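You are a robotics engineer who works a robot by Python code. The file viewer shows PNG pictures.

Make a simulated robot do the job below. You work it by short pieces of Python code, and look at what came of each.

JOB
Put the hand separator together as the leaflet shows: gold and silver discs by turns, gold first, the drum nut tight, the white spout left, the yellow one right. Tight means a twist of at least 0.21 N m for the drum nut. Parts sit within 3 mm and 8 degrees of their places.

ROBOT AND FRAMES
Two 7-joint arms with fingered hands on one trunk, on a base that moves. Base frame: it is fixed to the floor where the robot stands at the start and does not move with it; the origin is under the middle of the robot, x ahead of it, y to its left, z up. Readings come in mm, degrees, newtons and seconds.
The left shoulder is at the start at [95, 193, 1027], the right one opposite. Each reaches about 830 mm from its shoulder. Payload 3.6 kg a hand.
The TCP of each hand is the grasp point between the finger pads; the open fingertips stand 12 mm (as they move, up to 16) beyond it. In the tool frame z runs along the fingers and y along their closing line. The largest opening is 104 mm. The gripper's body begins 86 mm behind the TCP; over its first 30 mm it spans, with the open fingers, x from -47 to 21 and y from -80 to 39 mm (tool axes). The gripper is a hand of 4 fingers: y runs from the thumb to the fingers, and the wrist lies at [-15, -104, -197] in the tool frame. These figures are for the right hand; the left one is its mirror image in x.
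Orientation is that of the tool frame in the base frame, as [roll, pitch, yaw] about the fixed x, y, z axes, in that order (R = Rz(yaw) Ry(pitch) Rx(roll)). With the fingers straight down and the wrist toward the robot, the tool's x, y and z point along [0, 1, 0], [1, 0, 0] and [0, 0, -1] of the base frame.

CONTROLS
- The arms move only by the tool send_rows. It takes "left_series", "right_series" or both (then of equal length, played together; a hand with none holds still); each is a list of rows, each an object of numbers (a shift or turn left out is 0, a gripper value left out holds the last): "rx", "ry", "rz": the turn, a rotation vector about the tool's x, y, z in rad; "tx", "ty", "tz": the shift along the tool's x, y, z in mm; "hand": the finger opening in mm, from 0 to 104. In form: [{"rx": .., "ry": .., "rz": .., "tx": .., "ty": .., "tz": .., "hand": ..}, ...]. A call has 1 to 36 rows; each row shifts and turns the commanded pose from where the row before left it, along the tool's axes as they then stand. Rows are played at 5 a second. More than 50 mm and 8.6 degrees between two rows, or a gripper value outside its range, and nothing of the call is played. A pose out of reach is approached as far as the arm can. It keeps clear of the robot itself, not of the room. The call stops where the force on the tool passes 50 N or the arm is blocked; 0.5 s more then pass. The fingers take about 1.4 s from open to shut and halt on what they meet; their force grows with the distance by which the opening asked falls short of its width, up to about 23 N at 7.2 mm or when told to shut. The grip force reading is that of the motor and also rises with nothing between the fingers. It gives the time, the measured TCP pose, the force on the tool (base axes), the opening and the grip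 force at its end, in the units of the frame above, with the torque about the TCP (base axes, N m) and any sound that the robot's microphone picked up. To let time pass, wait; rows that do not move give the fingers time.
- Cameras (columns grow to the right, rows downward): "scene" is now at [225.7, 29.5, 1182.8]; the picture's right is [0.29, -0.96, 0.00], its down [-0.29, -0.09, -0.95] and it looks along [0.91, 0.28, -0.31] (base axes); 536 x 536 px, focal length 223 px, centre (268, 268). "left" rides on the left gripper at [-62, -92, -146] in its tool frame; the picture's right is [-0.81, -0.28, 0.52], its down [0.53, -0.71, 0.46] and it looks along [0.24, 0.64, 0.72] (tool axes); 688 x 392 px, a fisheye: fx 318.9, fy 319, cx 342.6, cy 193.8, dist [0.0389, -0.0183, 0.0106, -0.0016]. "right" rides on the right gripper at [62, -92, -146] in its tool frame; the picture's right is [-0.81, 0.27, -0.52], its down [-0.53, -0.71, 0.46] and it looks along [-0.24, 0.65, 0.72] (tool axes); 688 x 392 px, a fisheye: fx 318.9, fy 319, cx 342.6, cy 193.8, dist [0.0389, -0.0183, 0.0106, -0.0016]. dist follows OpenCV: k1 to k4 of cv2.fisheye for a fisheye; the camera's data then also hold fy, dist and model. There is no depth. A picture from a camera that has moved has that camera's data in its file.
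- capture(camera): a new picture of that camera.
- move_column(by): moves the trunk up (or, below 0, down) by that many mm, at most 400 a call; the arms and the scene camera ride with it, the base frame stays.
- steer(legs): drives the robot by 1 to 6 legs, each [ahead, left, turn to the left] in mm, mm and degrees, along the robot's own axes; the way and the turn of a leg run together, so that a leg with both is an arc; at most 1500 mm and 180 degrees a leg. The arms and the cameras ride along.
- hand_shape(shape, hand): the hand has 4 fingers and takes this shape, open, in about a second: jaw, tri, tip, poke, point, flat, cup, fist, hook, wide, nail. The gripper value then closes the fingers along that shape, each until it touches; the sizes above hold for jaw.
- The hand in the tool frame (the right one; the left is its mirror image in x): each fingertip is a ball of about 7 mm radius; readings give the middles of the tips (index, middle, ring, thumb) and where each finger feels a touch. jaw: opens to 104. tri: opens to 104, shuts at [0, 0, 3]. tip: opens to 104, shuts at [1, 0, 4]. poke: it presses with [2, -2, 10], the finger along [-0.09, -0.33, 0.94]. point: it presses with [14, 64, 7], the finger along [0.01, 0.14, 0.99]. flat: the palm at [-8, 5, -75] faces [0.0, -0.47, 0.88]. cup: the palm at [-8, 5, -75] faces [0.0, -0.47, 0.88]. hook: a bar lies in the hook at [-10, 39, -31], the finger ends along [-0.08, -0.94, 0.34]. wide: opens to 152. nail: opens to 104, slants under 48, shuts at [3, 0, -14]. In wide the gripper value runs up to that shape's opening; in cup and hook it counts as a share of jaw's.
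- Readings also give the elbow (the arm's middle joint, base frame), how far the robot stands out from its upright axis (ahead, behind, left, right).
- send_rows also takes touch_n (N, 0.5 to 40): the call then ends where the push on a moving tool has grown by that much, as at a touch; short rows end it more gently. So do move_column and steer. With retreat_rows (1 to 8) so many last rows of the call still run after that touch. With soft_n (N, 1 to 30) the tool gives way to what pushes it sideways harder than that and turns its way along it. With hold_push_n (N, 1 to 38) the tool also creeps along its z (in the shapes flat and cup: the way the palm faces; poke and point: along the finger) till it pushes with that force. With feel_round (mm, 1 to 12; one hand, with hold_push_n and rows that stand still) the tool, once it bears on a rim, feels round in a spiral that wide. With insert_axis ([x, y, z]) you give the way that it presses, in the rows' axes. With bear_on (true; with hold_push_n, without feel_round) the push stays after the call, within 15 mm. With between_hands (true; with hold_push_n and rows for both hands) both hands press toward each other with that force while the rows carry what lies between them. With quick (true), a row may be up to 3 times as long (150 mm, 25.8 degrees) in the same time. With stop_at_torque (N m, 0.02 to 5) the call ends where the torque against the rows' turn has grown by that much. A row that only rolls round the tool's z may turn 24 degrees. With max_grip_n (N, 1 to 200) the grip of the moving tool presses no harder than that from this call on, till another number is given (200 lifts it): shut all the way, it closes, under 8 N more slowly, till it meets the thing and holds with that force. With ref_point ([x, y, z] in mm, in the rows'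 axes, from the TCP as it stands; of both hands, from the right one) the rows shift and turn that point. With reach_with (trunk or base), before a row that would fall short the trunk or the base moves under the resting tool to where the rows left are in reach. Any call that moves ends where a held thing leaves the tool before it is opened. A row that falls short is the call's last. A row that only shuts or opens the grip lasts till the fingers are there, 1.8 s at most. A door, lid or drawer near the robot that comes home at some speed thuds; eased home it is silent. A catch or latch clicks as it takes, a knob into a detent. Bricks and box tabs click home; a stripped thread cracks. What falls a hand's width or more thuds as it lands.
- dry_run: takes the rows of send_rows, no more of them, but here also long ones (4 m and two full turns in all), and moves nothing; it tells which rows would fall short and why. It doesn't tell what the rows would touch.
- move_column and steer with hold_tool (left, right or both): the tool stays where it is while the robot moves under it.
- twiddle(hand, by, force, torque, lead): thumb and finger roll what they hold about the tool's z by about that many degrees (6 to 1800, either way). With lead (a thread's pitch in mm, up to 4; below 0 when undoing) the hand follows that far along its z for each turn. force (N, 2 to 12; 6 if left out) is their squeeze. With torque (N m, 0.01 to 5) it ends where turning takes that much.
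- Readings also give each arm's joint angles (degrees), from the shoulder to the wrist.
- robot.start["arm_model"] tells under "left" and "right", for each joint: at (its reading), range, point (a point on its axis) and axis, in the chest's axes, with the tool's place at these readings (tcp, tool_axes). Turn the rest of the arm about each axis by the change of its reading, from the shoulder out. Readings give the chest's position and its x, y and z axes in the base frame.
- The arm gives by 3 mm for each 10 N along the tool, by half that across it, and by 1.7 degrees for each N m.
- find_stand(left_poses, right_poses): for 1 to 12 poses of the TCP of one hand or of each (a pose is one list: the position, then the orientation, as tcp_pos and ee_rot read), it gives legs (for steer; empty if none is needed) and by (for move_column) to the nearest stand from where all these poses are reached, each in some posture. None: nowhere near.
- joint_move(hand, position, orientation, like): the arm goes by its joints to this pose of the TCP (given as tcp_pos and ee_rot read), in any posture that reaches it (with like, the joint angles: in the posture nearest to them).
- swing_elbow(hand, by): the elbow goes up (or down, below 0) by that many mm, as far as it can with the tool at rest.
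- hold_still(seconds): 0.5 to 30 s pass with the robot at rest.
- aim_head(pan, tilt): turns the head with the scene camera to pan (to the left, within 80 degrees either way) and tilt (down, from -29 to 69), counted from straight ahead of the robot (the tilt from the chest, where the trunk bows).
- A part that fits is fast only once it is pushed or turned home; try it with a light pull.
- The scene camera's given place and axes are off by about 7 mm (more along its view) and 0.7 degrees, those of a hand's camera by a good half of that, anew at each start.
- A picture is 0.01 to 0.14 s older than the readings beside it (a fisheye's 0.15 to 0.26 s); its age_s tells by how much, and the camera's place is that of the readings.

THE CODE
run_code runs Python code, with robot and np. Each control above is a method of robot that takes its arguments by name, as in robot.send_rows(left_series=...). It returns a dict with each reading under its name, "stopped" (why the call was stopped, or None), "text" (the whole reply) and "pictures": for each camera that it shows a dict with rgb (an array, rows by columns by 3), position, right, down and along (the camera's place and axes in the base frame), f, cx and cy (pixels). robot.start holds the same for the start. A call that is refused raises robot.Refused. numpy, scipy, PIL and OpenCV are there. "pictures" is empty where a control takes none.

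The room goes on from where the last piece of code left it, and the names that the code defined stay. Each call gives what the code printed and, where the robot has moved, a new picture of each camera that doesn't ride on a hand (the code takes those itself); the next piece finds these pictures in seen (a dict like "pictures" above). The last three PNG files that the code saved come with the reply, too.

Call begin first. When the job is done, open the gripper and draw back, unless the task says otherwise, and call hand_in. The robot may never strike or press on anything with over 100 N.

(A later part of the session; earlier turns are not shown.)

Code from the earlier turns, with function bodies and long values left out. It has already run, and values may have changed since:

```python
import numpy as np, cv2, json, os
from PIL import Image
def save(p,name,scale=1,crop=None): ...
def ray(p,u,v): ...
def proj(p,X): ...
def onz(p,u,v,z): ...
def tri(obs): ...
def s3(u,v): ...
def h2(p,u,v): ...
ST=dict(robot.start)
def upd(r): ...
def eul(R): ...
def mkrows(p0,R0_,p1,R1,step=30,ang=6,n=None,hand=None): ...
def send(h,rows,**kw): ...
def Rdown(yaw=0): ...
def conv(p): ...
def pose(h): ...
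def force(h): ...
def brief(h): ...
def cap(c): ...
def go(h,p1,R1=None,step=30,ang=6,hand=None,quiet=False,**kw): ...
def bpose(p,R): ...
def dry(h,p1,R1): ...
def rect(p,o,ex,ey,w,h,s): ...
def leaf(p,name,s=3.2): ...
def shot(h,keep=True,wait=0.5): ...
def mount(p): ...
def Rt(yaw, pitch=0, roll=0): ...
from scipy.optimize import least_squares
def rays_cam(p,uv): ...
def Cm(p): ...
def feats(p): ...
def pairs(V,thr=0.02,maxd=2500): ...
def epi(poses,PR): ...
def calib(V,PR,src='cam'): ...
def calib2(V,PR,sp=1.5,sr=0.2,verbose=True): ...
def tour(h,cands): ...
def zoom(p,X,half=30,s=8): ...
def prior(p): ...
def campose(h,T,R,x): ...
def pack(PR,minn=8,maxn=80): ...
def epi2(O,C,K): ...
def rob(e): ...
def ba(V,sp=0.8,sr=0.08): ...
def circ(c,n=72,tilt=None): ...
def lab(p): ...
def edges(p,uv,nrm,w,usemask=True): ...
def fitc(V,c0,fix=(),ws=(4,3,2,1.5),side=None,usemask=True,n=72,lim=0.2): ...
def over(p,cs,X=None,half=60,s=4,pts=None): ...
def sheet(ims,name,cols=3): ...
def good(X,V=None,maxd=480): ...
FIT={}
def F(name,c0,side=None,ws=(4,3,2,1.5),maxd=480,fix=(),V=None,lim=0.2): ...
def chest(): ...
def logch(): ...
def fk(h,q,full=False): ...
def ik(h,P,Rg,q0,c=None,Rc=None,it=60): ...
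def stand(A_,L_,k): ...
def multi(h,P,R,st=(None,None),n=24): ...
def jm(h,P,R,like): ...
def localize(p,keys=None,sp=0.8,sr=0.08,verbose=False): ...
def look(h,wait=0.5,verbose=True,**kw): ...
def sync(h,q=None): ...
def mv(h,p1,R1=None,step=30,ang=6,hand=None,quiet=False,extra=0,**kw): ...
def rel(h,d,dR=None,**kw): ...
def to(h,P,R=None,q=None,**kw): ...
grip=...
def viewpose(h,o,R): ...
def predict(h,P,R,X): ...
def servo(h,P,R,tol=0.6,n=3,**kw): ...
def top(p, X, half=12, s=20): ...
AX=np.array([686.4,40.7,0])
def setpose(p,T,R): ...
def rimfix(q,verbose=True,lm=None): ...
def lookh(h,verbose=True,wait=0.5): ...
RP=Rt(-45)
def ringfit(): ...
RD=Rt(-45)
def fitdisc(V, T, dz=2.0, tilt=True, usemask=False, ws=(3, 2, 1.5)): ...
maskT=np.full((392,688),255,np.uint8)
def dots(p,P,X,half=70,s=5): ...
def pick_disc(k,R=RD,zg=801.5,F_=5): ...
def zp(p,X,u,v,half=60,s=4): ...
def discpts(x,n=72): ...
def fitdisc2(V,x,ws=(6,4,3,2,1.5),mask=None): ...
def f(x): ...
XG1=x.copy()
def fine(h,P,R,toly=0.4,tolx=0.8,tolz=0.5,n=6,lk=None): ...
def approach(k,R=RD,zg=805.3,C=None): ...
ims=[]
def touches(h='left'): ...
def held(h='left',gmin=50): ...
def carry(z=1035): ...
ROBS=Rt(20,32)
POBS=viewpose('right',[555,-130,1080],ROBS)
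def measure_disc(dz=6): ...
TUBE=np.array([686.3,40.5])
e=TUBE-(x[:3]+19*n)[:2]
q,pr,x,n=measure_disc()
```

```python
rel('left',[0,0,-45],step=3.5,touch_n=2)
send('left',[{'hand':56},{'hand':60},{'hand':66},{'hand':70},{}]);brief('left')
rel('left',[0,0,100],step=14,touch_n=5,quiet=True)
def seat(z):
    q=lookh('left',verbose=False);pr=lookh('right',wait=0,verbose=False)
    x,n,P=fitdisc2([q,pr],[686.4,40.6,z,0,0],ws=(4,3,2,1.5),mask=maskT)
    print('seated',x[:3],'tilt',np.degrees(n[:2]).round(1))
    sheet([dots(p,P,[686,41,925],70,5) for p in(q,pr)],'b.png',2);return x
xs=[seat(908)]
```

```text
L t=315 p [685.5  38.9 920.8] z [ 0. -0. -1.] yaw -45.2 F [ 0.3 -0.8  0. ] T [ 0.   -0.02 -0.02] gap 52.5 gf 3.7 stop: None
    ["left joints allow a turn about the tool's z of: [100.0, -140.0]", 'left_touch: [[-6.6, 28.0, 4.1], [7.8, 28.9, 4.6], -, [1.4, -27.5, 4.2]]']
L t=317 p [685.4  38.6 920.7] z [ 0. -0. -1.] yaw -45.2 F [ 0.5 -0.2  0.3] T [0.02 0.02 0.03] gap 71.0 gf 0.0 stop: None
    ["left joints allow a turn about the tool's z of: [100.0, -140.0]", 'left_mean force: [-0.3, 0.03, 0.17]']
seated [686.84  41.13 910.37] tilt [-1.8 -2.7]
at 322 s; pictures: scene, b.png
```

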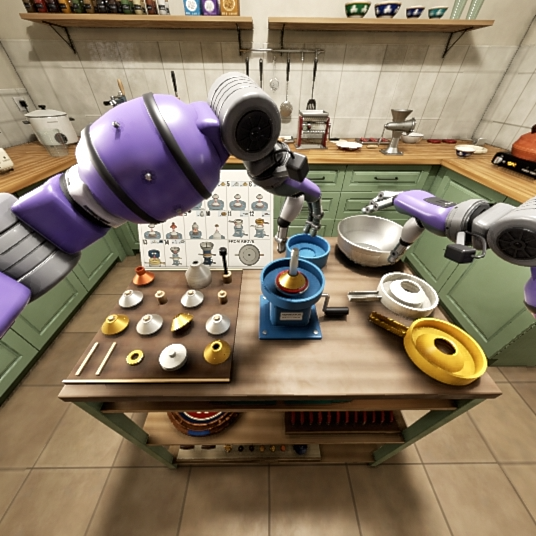

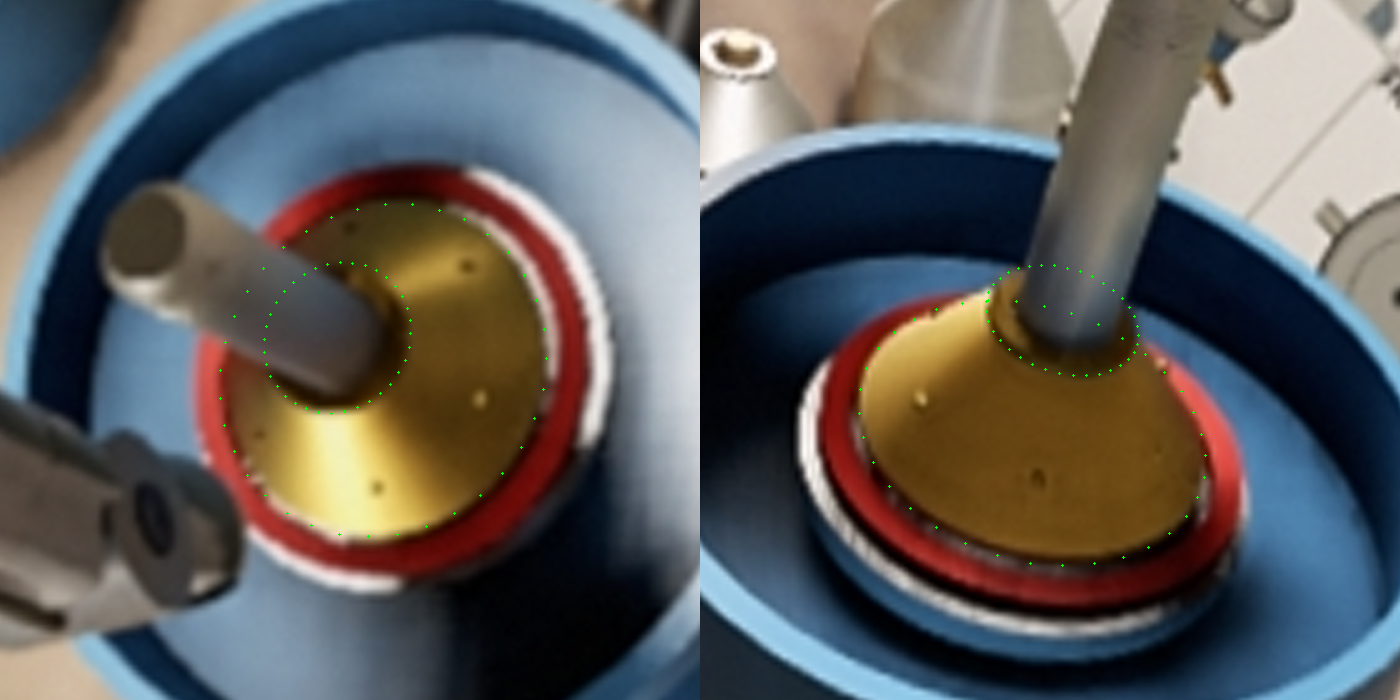

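```python
def approach(k,R=RD,zg=804.7,C=None):
    C=FIT[k][0][:2] if C is None else np.array(C[:2])
    p=pose('left')[0]
    G=np.array([C[0],C[1],zg])-R@np.array([0.4,0.0,0])
    if p[1]<170: to('left',[690,190,1030],R,hand=70,quiet=True)
    to('left',[G[0],G[1],max(min(p[2],960),880)],R,hand=70,quiet=True)
    to('left',[G[0],G[1],845],R,step=25,quiet=True);q=look('left',verbose=False)
    x,n,P=fitdisc2([q],[C[0],C[1],799.2,0,0],ws=(3,2,1.5));print('disc seen',x)
    assert np.linalg.norm(x[:2]-C)<2.5 and n[2]>0.995
    to('left',G+[0,0,8],R,q=q,step=8,touch_n=3,quiet=True);q=look('left',verbose=False)
    to('left',G,R,q=q,step=4,quiet=True)
    return fine('left',G,R,toly=0.6,tolx=1.0,tolz=0.6,n=8),C
def close_disc(C,z=799.2):
    for g in(61,57,53,49):
        grip('left',g,2,max_grip_n=4)
        if g in(53,49):
            q=look('left',verbose=False,wait=0.5 if g==49 else 0)
            x,n,P=fitdisc2([q],[C[0],C[1],z,0,0],ws=(3,2,1.5),mask=maskT);print(g,ST['left_finger_gap'],ST['left_gripper_force'],touches(),'tilt',np.degrees(q['R'].T@n).round(1)[:2])
            Image.fromarray(dots(q,P,q['tcp'],62,6)).save('c.png')
            assert np.degrees(np.arccos(n[2]))<8
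    assert held()
    rel('left',[0,0,12],step=3,quiet=True);assert held()
    rel('left',[0,0,30],step=10,quiet=True);assert held();print('lifted',ST['left_finger_gap'],touches())
def carry(z=1035):
    p=pose('left')[0];R=pose('left')[1]
    a=np.array([p[0],p[1],960]);b=np.array([690,190,z]);c=AX+[0,0,z]-RP@[0.7,0.7,0]
    rows=mkrows(p,R,a,R,25)+mkrows(a,R,b,RP,25)+mkrows(b,RP,c,RP,25)+mkrows(c,RP,c*[1,1,0]+[0,0,1010],RP,12)
    send('left',rows);assert held() and not ST['stopped'],ST['text']
def place_disc(zrel):
    q,pr,x,n=measure_disc();e=TUBE-(x[:3]+19*n)[:2]
    assert np.linalg.norm(e)<7 and n[2]>0.99
    rel('left',[e[0],e[1],991-q['tcp'][2]],step=5,touch_n=1.5,quiet=True)
    for i in range(3):
        q,pr,x,n=measure_disc();e=TUBE-(x[:3]+19*n)[:2]
        if np.linalg.norm(e)<1.3: break
        rel('left',[e[0]*.8,e[1]*.8,-1],step=4,quiet=True)
    rel('left',[0,0,-25],step=2.5,touch_n=1.5);assert not ST['stopped'] and held()
    z=pose('left')[0][2]
    rel('left',[0,0,zrel-z],step=4,touch_n=2)
    assert pose('left')[0][2]<zrel+6
    send('left',[{'hand':56},{'hand':60},{'hand':66},{'hand':70},{}])
    rel('left',[0,0,1022-pose('left')[0][2]],step=16,touch_n=5,quiet=True)
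    xs.append(seat(xs[-1][2]+2.8))
q,C=approach('S2');close_disc(C);carry();place_disc(921.5)
```

```text
disc seen [650.93 378.96 797.33  -0.02  -0.03]
  fine 0 err tool [-0.33 -0.29 -0.95] ang 0.43 1311
  fine 1 err tool [-0.01  0.31  0.38] ang 0.26 1323
53 53.0 2.2 ['left_touch: [[-7.8, 28.1, 3.7], [7.1, 27.9, 3.7], -, [1.1, -27.9, 3.3]]'] tilt [ 0.5 -2.4]
49 53.2 3.9 ['left_touch: [[-6.8, 27.7, 4.0], [7.8, 27.9, 4.4], -, [0.5, -27.4, 3.7]]'] tilt [-0.2 -2.9]
lifted 53.2 ['left_touch: [[-6.7, 27.3, 4.3], [7.8, 28.1, 4.1], -, [1.7, -27.0, 3.8]]']
rimfix [-0.12 -1.01 -0.49] -> [ 687.23   41.14 1012.49] vs prior [-0.69 -0.49 -0.67] 125 med 0.22
disc [ 688.77   41.05 1006.18] hole [ 688.21   41.41 1025.17] in tool [1.04 1.14 6.31] tilt [-1.7  1.1]
rimfix [-0.03 -0.5   0.39] -> [685.09  40.71 989.86] vs prior [-0.14 -0.48  0.99] 117 med 0.24
disc [686.75  40.61 983.58] hole [ 686.12   40.98 1002.57] in tool [1.12 1.23 6.28] tilt [-1.9  1.1]
L t=348 p [685.3  39.5 966.1] z [-0. -0. -1.] yaw -45.0 F [0.1 1.  1.1] T [ 0.   -0.02 -0.02] gap 53.1 gf 3.7 stop: None
    ["left joints allow a turn about the tool's z of: [100.0, -130.0]", 'left_touch: [[-6.6, 27.7, 3.9], [8.0, 28.5, 5.3], -, [0.7, -28.4, 3.8]]']
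L t=351 p [683.7  40.3 923.2] z [-0. -0. -1.] yaw -45.0 F [-0.4 -0.1  0.2] T [-0.02 -0.03  0.01] gap 53.1 gf 4.1 stop: None
    ["left joints allow a turn about the tool's z of: [100.0, -140.0]", 'left_touch: [[-7.1, 27.7, 4.0], [8.7, 29.3, 4.8], -, [1.1, -27.4, 4.3]]']
seated [685.91  40.47 914.7 ] tilt [-0.3  0.8]
at 357 s; pictures: scene, c.png, a.png, b.png
```

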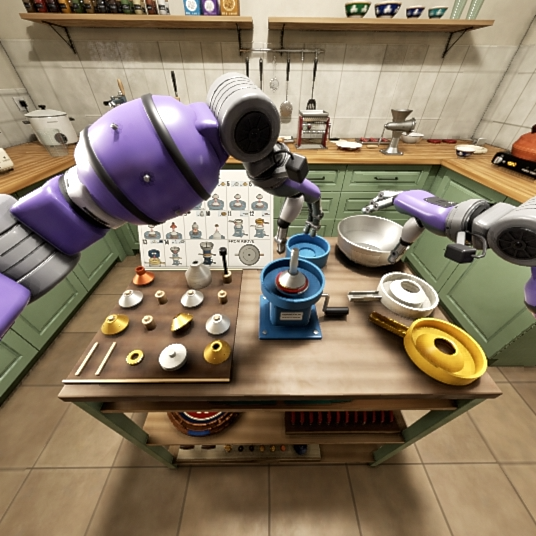

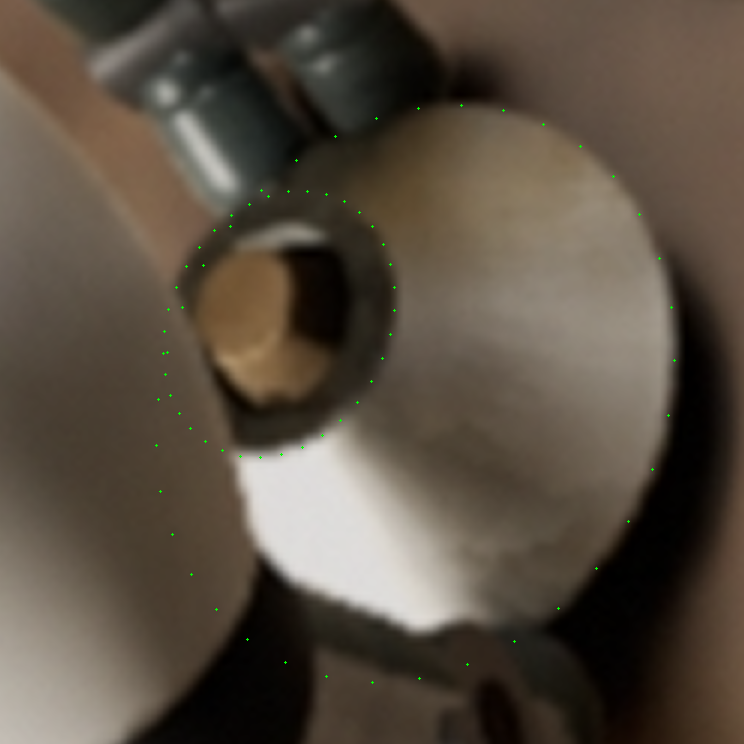

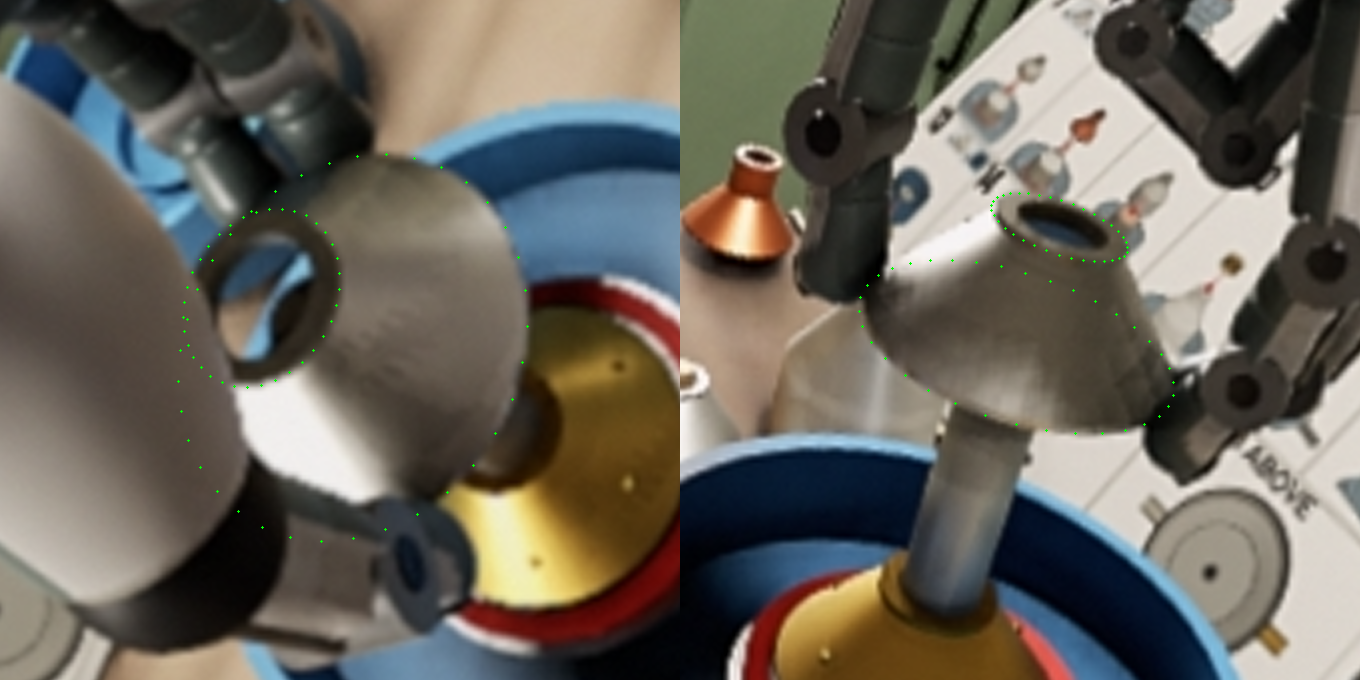

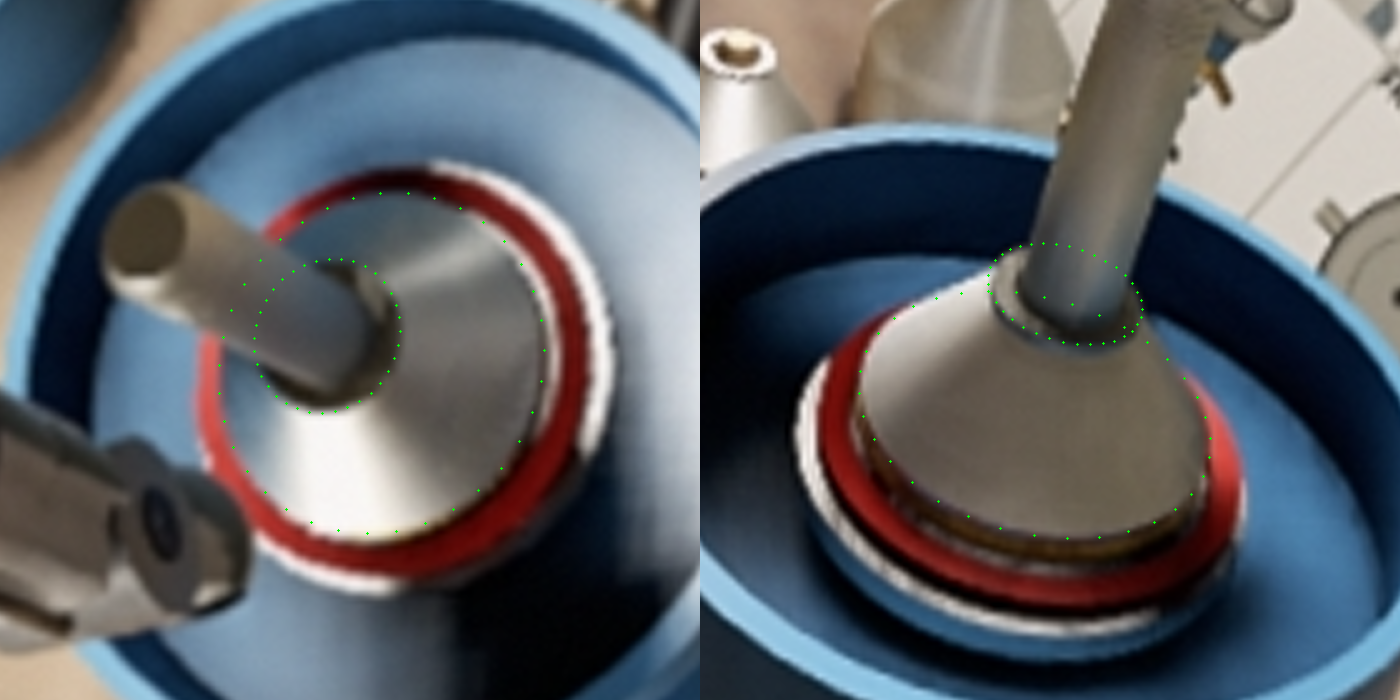

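```python
q,C=approach('G3');close_disc(C);carry();place_disc(xs[-1][2]+3.5+7.5)
```

```text
disc seen [649.38 461.76 800.61   0.    -0.  ]
  fine 0 err tool [-0.79 -0.41  0.12] ang 0.42 982
53 53.3 2.5 ['left_touch: [[-8.0, 28.8, 4.5], [6.4, 27.8, 3.5], -, [-2.1, -27.5, 3.4]]'] tilt [ 2.7 -2. ]
49 52.9 4.3 ['left_touch: [[-8.1, 29.2, 3.4], [6.6, 27.9, 3.6], -, [-2.5, -28.1, 2.9]]'] tilt [ 1.9 -2.8]
lifted 52.4 ['left_touch: [[-7.9, 28.8, 4.0], [6.8, 28.3, 4.0], -, [-1.6, -27.9, 2.9]]']
rimfix [-0.08 -0.62  0.26] -> [ 685.12   37.49 1010.11] vs prior [-0.98 -0.59  0.02] 121 med 0.25
disc [ 685.75   35.86 1005.22] hole [ 686.01   36.73 1024.2 ] in tool [-0.75  1.59  4.88] tilt [0.8 2.6]
rimfix [-0.01 -0.24  0.52] -> [685.43  41.01 990.24] vs prior [-0.9  -0.03  0.37] 116 med 0.24
disc [686.    39.37 985.54] hole [ 686.26   40.39 1004.51] in tool [-0.79  1.56  4.7 ] tilt [0.8 3.1]
L t=384 p [687.2  41.6 966.8] z [ 0.01  0.01 -1.  ] yaw -44.9 F [-0.4  0.3 -1. ] T [-0.03 -0.05  0.01] gap 52.7 gf 4.3 stop: None
    ["left joints allow a turn about the tool's z of: [90.0, -130.0]", 'left_touch: [[-7.8, 29.0, 3.1], [7.0, 28.4, 4.5], -, [-0.7, -27.8, 3.3]]']
L t=386 p [684.7  41.9 924.7] z [ 0.01  0.01 -1.  ] yaw -44.9 F [-0.8  0.4  0.7] T [-0.04 -0.02  0.01] gap 52.7 gf 3.8 stop: None
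    ["left joints allow a turn about the tool's z of: [100.0, -140.0]", 'left_touch: [[-7.5, 29.4, 3.3], [7.1, 28.8, 4.4], -, [-0.9, -28.4, 3.2]]']
seated [686.57  40.65 918.07] tilt [-1.8 -1.2]
at 393 s; pictures: scene, c.png, a.png, b.png
```

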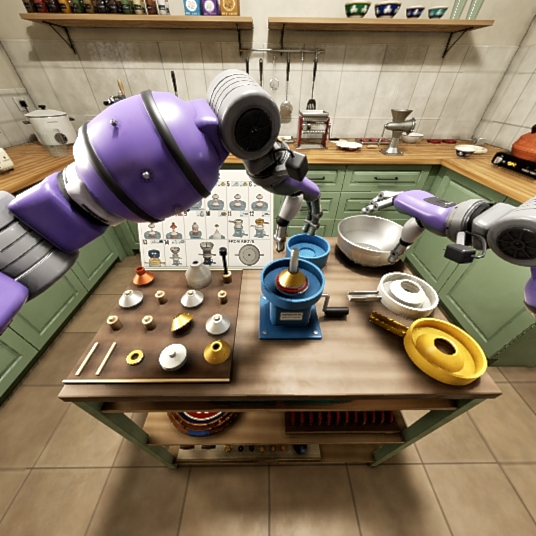

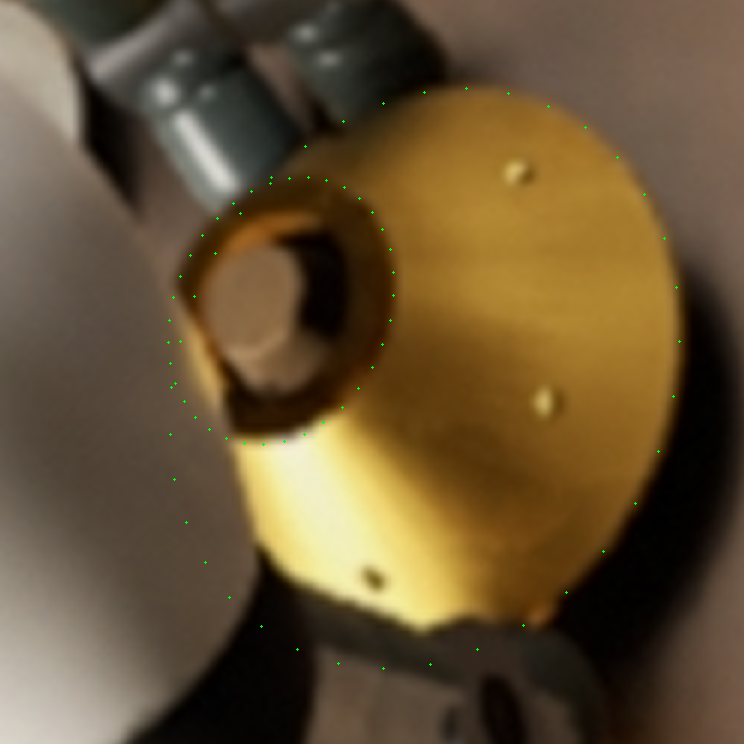

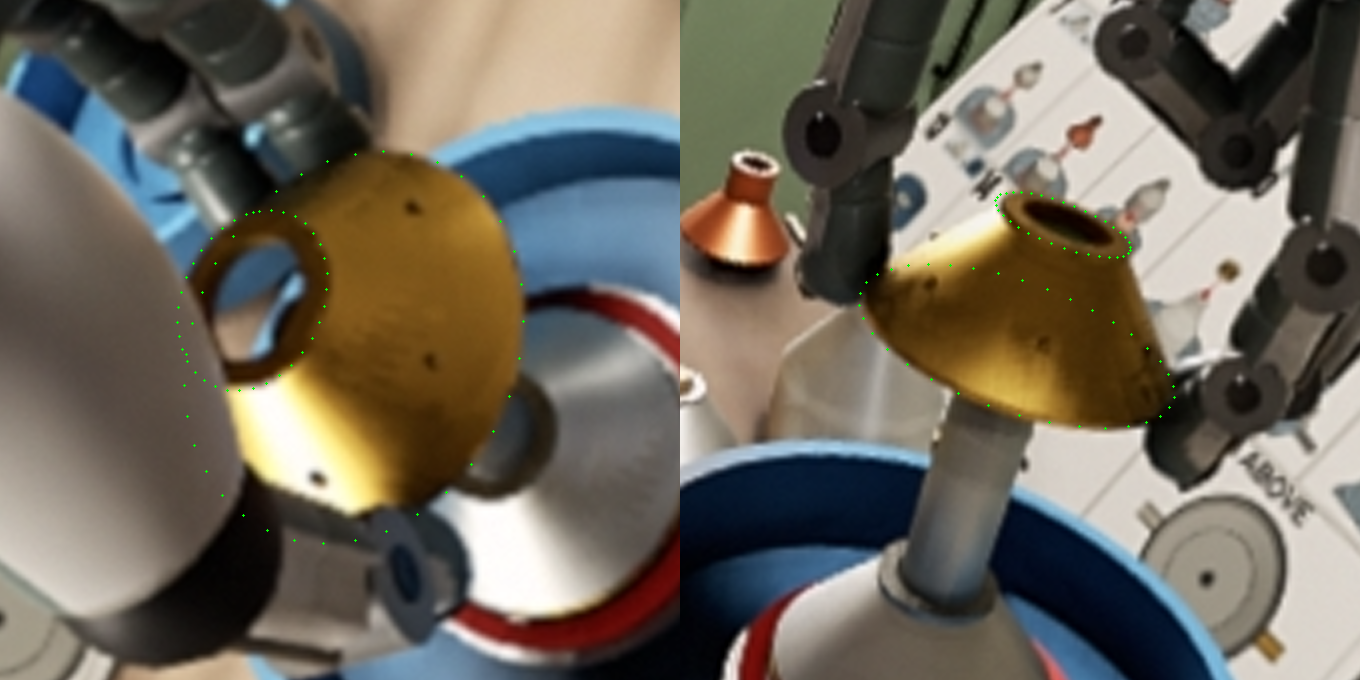

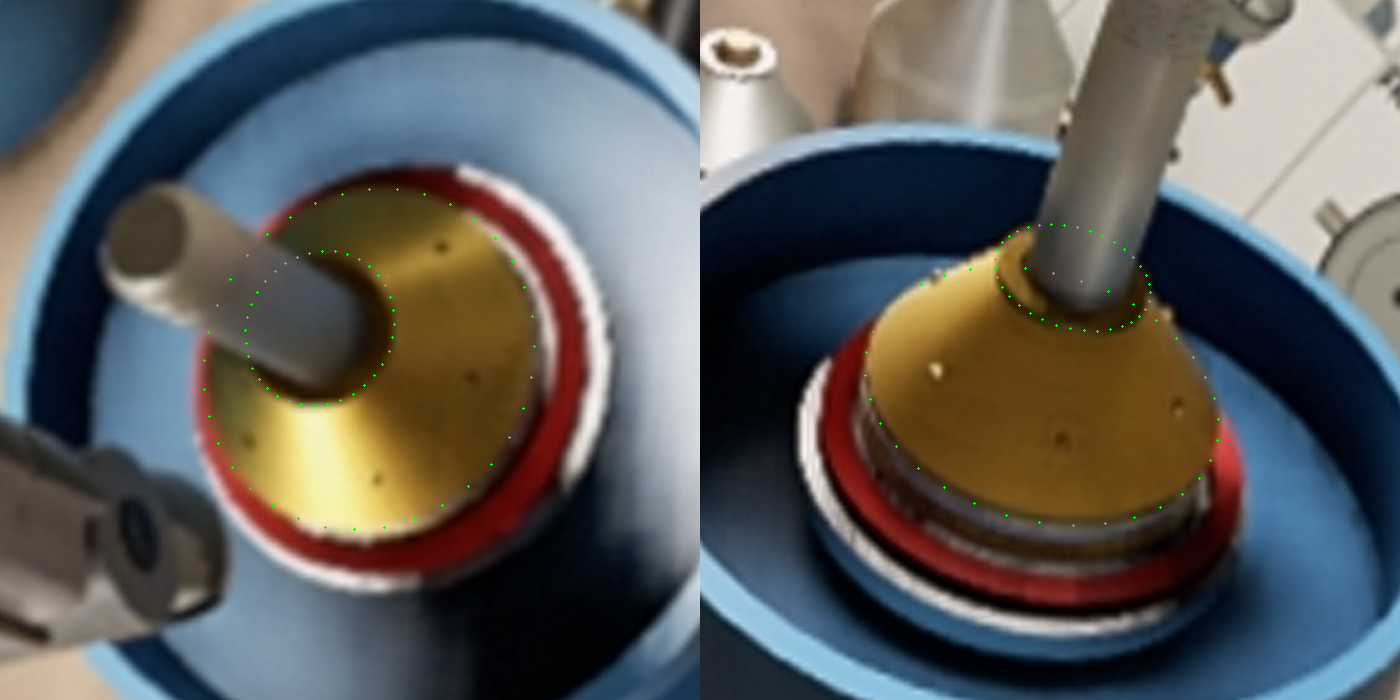

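```python
q,C=approach('S1');close_disc(C);carry();place_disc(xs[-1][2]+3.5+7.5)
```

```text
disc seen [732.77 297.06 797.79  -0.03  -0.02]
  fine 0 err tool [ 0.12  0.89 -1.39] ang 0.22 873
  fine 1 err tool [ 0.21 -0.21  0.07] ang 0.35 789
53 47.1 0.0 [] tilt [  1.1 -18.5]
Traceback (most recent call last):
  File "code58", line 2, in <module>
    q,C=approach('S1');close_disc(C);carry();place_disc(xs[-1][2]+3.5+7.5)
                       ~~~~~~~~~~^^^
  File "code56", line 21, in close_disc
    assert np.degrees(np.arccos(n[2]))<8
           ^^^^^^^^^^^^^^^^^^^^^^^^^^^^^
AssertionError
at 406 s; pictures: scene, c.png
```

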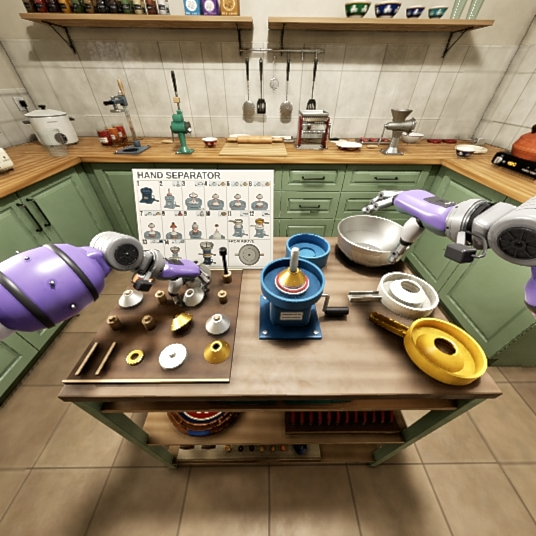

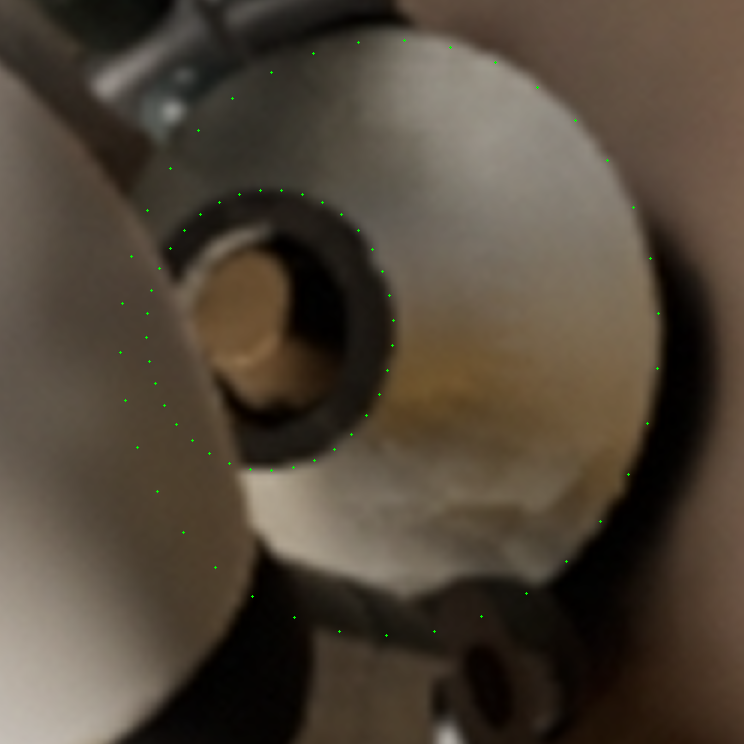

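```python
print(ST['left_fingertips'])
send('left',[{'hand':g} for g in(54,57,60,64,68,71)]+[{}]*3);q=look('left')
x,n,P=fitdisc2([q],[732,297.2,799.2,0,0],ws=(4,3,2,1.5),mask=maskT);print(x,np.degrees(n[:2]))
Image.fromarray(dots(q,P,q['tcp'],62,6)).save('c.png')
```

```text
[[-9.2, 31.0, 2.4], [9.0, 30.8, 4.4], [25.1, -6.1, -60.3], [-0.3, -30.1, 2.8]]
loc [731.66 296.5  804.81] z [-0.  0. -1.] corr [ 0.29 -0.37  0.76 -0.01 -0.02  0.06] n 815 med 0.16 sd [0.14 0.12 0.22]
[732.66 296.78 798.41  -0.01  -0.03] [-1.9   0.74]
at 409 s; pictures: scene, c.png
```

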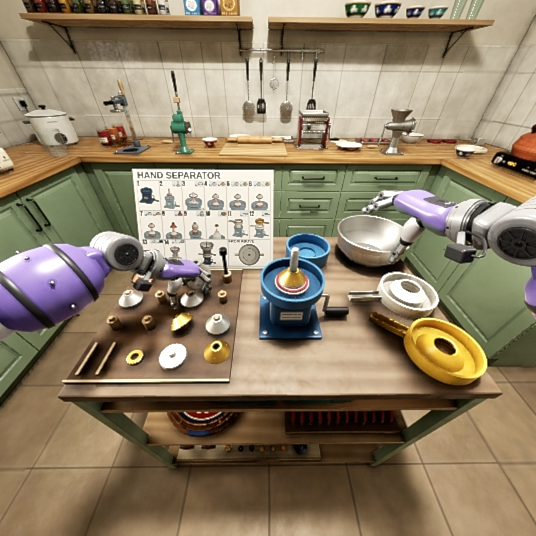

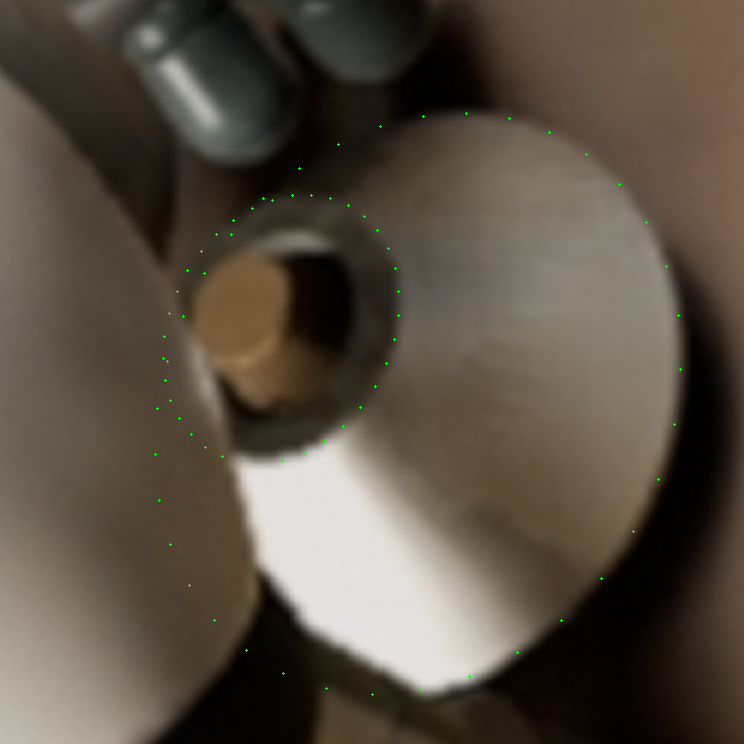

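```python
RD=Rt(-45,2.5);RP=Rt(-45,2.0)
OFF=np.array([0.3,0.9,0]);ZG=804.3
def approach(k,R=None,zg=None,C=None):
    R=RD if R is None else R;zg=zg or ZG
    C=FIT[k][0][:2] if C is None else np.array(C[:2])
    p=pose('left')[0]
    G=np.array([C[0],C[1],zg])-R@OFF
    if p[1]<170: to('left',[690,190,1030],R,hand=70,quiet=True)
    to('left',[G[0],G[1],max(min(p[2],960),880)],R,hand=70,quiet=True)
    to('left',[G[0],G[1],845],R,step=25,quiet=True);q=look('left',verbose=False)
    x,n,P=fitdisc2([q],[C[0],C[1],799.2,0,0],ws=(3,2,1.5));print('disc seen',x)
    assert np.linalg.norm(x[:2]-C)<2.5 and n[2]>0.995
    to('left',G+[0,0,8],R,q=q,step=8,touch_n=3,quiet=True);q=look('left',verbose=False)
    to('left',G,R,q=q,step=4,quiet=True)
    return fine('left',G,R,toly=0.5,tolx=1.0,tolz=0.6,n=10),C
C=FIT['S1'][0][:2];G=np.array([C[0],C[1],ZG])-RD@OFF
to('left',G,RD,q=q,quiet=True);q=fine('left',G,RD,toly=0.5,tolx=1.0,tolz=0.6,n=10)
close_disc(C);carry();place_disc(xs[-1][2]+3.5+7.5)
```

```text
fine 0 err tool [-0.82  0.52 -0.2 ] ang 0.29 895
  fine 1 err tool [-0.45 -0.11 -0.38] ang 0.42 888
53 53.3 1.7 ['left_touch: [[-6.5, 28.0, 3.9], [7.8, 29.1, 3.8], -, [0.6, -28.1, 2.4]]'] tilt [-0.7  0.6]
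49 52.4 4.6 ['left_touch: [[-6.4, 27.8, 4.3], [8.0, 28.0, 2.9], -, [-0.4, -28.2, 1.9]]'] tilt [-3.5  1.3]
resync
L t=418 p [730.3 297.9 841.7] z [ 0.03 -0.03 -1.  ] yaw -45.4 F [-0.1  0.   0.4] T [ 0.02 -0.02  0.  ] gap 47.0 gf 0.2 stop: stopped in row 3 (left hand): the held thing left the tool; the commanded pose is now the measured one
    ["left joints allow a turn about the tool's z of: [80.0, -190.0]", 'stopped in row 3 (left hand): the held thing left the tool; the commanded pose is now the measured one']
Traceback (most recent call last):
  File "code60", line 19, in <module>
    close_disc(C);carry();place_disc(xs[-1][2]+3.5+7.5)
    ~~~~~~~~~~^^^
  File "code56", line 24, in close_disc
    rel('left',[0,0,30],step=10,quiet=True);assert held();print('lifted',ST['left_finger_gap'],touches())
                                                   ~~~~^^
AssertionError
at 418 s; pictures: scene, c.png
```

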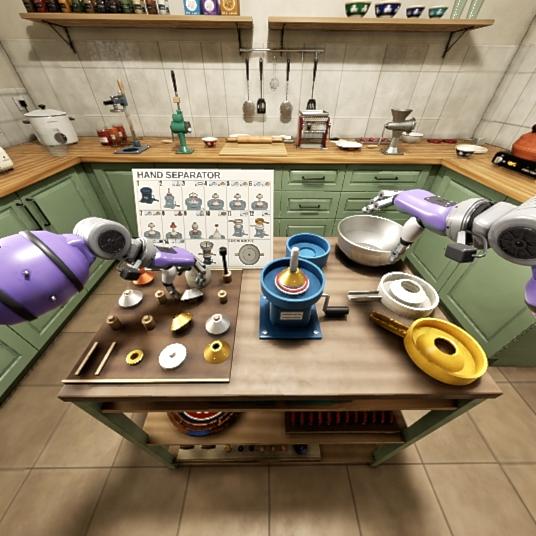

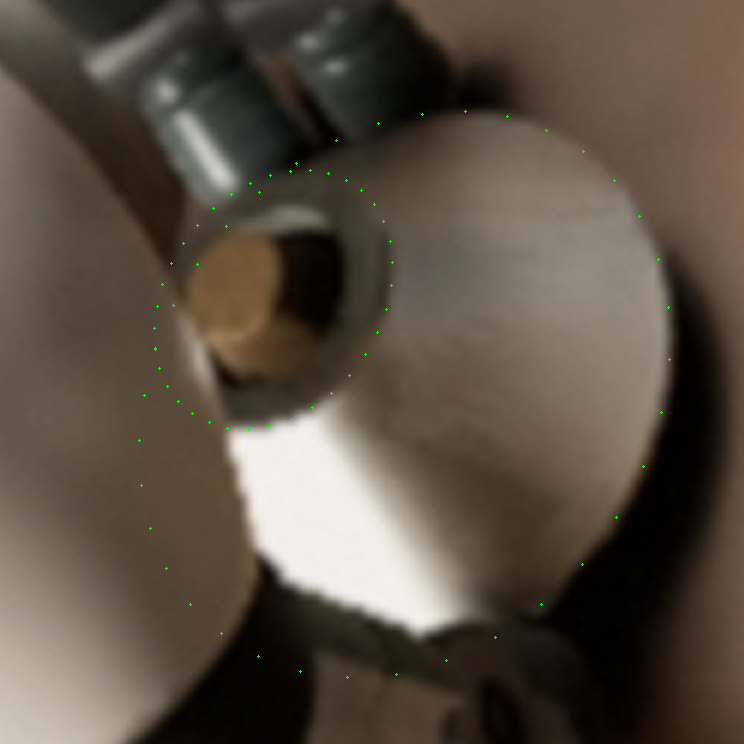

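```python
q=look('left');save(q,'a.png',2);print(ST['left_fingertips'],touches())
```

```text
loc [731.08 298.06 842.03] z [ 0.03 -0.03 -1.  ] corr [ 0.69 -0.36 -0.05  0.    0.02  0.01] n 1244 med 0.16 sd [0.11 0.1  0.13]
[[-9.3, 32.8, 4.1], [9.6, 31.3, 4.4], [25.4, -7.3, -55.3], [-0.4, -31.2, 2.8]] []
at 419 s; pictures: scene, a.png
```

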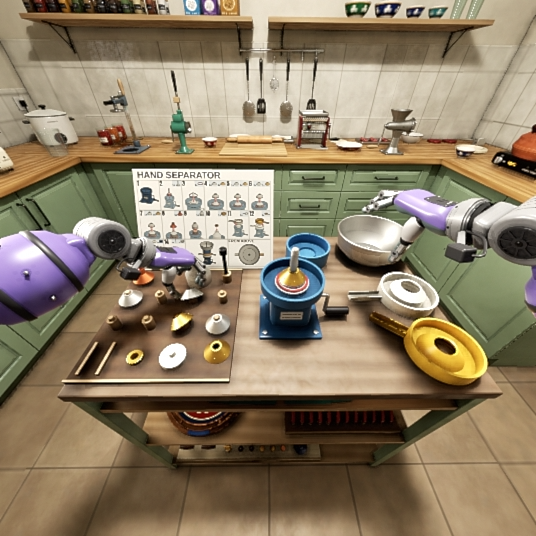

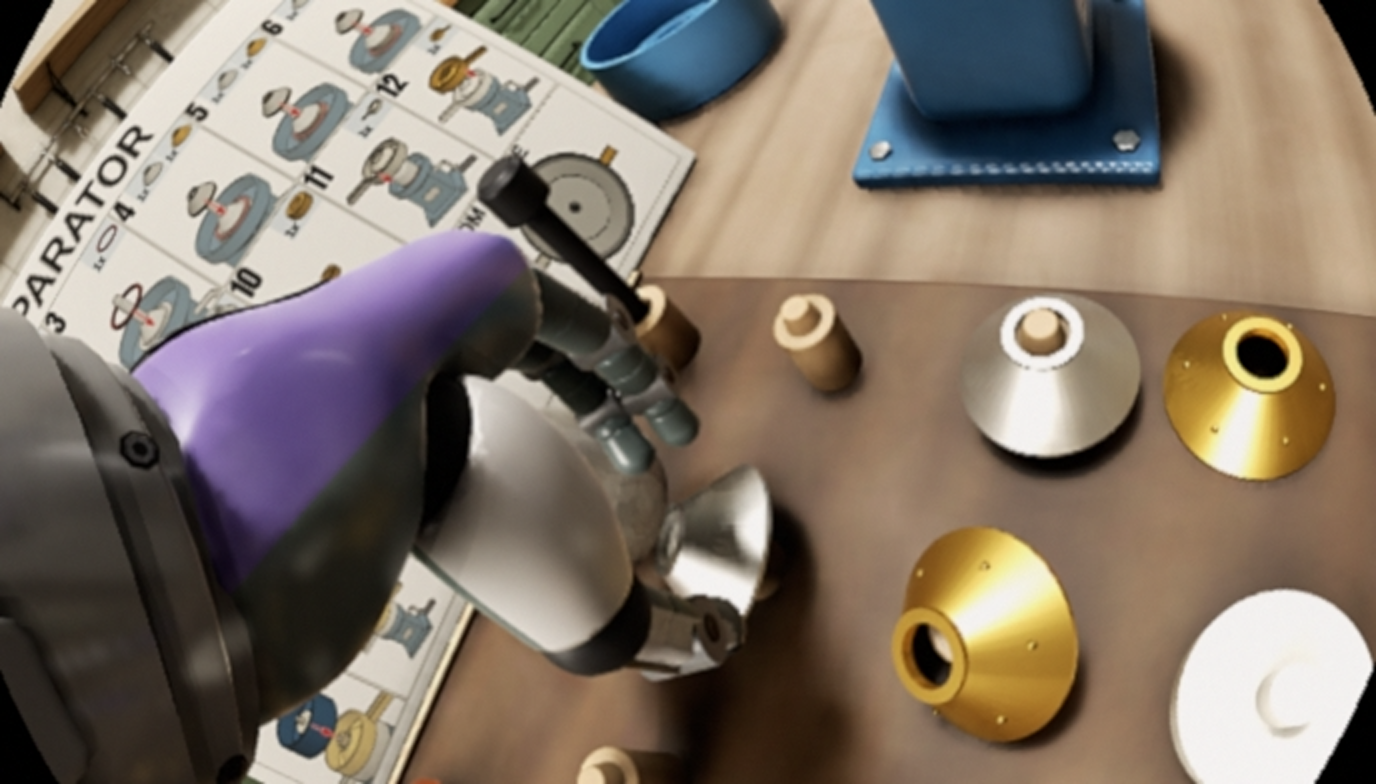

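```python
rel('left',[0,0,60],step=15,hand=72,quiet=True);q1=look('left')
to('left',[735,385,915],Rt(-20),quiet=True);q2=look('left')
to('left',[750,400,915],Rt(-70),quiet=True);q3=look('left')
X=[740,297,808]
sheet([zoom(p,X,60,4) for p in(q1,q2,q3)],'b.png',3)
x,n,P=fitdisc2([q1,q2,q3],XG1,ws=(3,2,1.5));print('G1',x,n,XG1)
```

```text
loc [731.88 297.59 901.96] z [ 0.03 -0.03 -1.  ] corr [ 0.06  0.49 -0.56 -0.01 -0.04  0.05] n 1374 med 0.14 sd [0.09 0.07 0.05]
loc [735.18 386.36 914.18] z [ 0. -0. -1.] corr [-0.47 -0.55  0.51 -0.   -0.04 -0.02] n 2055 med 0.13 sd [0.06 0.06 0.07]
loc [748.58 398.34 916.  ] z [ 0.   -0.01 -1.  ] corr [ 0.8  -0.11  0.88 -0.09 -0.05 -0.1 ] n 954 med 0.13 sd [0.14 0.09 0.1 ]
G1 [648.8  298.8  804.82  -0.51   0.42] [0.39 0.48 0.79] [649.07 298.74 804.66  -0.53   0.4 ]
at 425 s; pictures: scene, b.png
```

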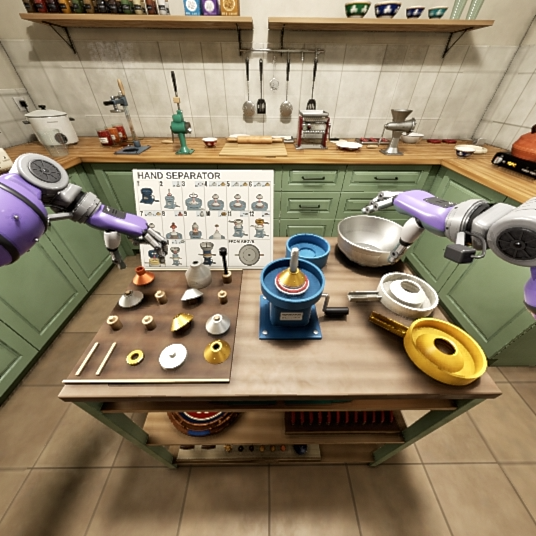

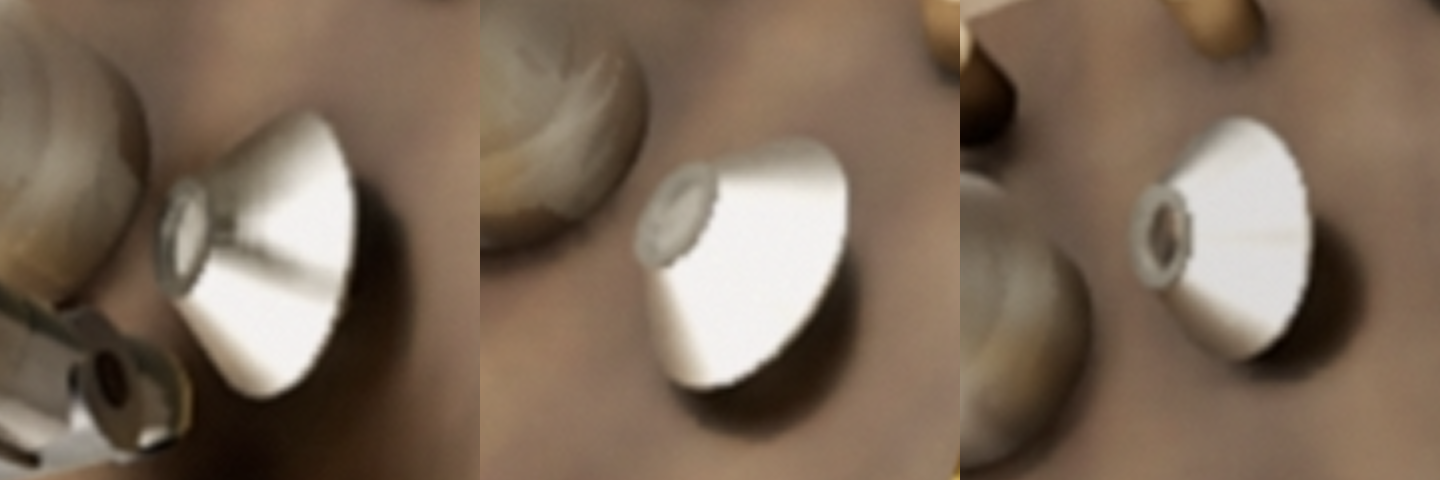

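```python
tp,res=tri([zp(q1,X,183,238),zp(q2,X,677-480,215),zp(q3,X,1161-960,238)]);print(tp,res)
rimobs=[zp(q1,X,*o) for o in((312,113),(345,160),(355,230),(325,350),(262,398))]+[zp(q2,X,o[0]-480,o[1]) for o in((805,138),(847,190),(825,280),(770,355),(705,389))]+[zp(q3,X,o[0]-960,o[1]) for o in((1245,118),(1295,165),(1312,240),(1290,320),(1242,359))]
s=least_squares(f,[tp[0]-13,tp[1],tp[2]-16,-0.2,0.6],diff_step=1e-3,x_scale=[1,1,1,.03,.03])
XS1,n,P=fitdisc2([q1,q2,q3],s.x,ws=(3,2,1.5));print('S1',XS1,n,np.degrees(np.arccos(n[2])),np.degrees(np.arctan2(n[1],n[0])),P[:72,2].min())
RD=Rt(-45,1.3);RP=Rt(-45,1.3);OFF=np.array([0.3,0.4,0]);ZG=803.7
def intool(q,x0,V=None):
    x,n,P=fitdisc2(V or [q],x0,ws=(3,2,1.5),mask=maskT)
    c=q['R'].T@(x[:3]-q['tcp']);t=np.degrees(q['R'].T@n)[:2]
    print('  t=%.0f'%ST['clock'],'gap',ST['left_finger_gap'],'gf',ST['left_gripper_force'],'in tool',c.round(1),'tilt',t.round(1),touches())
    return x,c,t,dots(q,P,q['tcp'],62,4)
def x_nom(q,dz=4.7):
    n=-q['R'][:,2];ax=np.cross([0,0,1.],n);s_=np.linalg.norm(ax);rv=ax/max(s_,1e-9)*np.arctan2(s_,n[2])
    return list(q['tcp']+q['R']@[0.3,0.5,dz])+[rv[0],rv[1]]
def close2(F_=2.5,gl=51,up=(0,0,1)):
    ims=[]
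    for g in(61,57,54,gl):
        grip('left',g,2,max_grip_n=F_)
        if g<=57:
            q=look('left',verbose=False,wait=0.5);x,c,t,im=intool(q,x_nom(q));ims.append(im);sheet(list(ims),'c.png',3)
            if np.linalg.norm(t)>9: return False
    if ST['left_gripper_force']<1.2 or ST['left_finger_gap']<51.5: return False
    rel('left',np.array(up)*3.0,step=1.5,quiet=True)
    for i in range(2):
        q=look('left',verbose=False,wait=0.5+1.5*i);x,c,t2,im=intool(q,x_nom(q));ims.append(im)
    sheet(list(ims),'c.png',3)
    return ST['left_gripper_force']>1.2 and ST['left_finger_gap']>51.5 and np.linalg.norm(t2-t)<2.5
q,C=approach('S0');print(close2())
```

```text
[745.68 301.08 819.79] [0.3, 0.4, 0.2]
S1 [733.71 296.47 804.46  -0.26   0.61] [0.57 0.25 0.78] 38.29396717967388 23.32329082681399 786.4350766698245
disc seen [649.41 215.13 800.15   0.    -0.02]
  fine 0 err tool [-0.11 -0.86 -0.41] ang 0.42 524
  fine 1 err tool [-0.28 -0.41  0.74] ang 0.12 508
  fine 2 err tool [-1.3   0.26 -0.47] ang 0.13 524
  fine 3 err tool [ 0.34  0.22 -0.43] ang 0.13 521
  t=438 gap 57.5 gf 0.1 in tool [1.4 2.4 6.2] tilt [-0.5 -0.7] []
  t=439 gap 54.0 gf 0.3 in tool [1.2 1.4 5.5] tilt [-1.1 -0.7] ['left_touch: [[-8.1, 27.1, 4.0], [6.8, 27.5, 3.9], -, [1.0, -28.9, 3.3]]']
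  t=441 gap 53.2 gf 2.6 in tool [1.3 1.5 5.8] tilt [-0.9 -1. ] ['left_touch: [[-8.6, 27.0, 3.9], [7.8, 28.2, 4.3], -, [1.1, -29.1, 2.1]]']
  t=442 gap 53.2 gf 2.4 in tool [1.2 1.1 5.1] tilt [-1.1 -1.3] ['left_touch: [[-8.0, 27.3, 4.2], [7.5, 28.1, 3.4], -, [0.8, -28.5, 3.0]]']
  t=444 gap 53.7 gf 2.1 in tool [1.1 1.4 5.4] tilt [-1.1 -1.1] ['left_touch: [[-7.3, 27.7, 4.5], [7.6, 27.9, 4.3], -, [0.4, -28.9, 2.4]]']
True
at 444 s; pictures: scene, c.png
```

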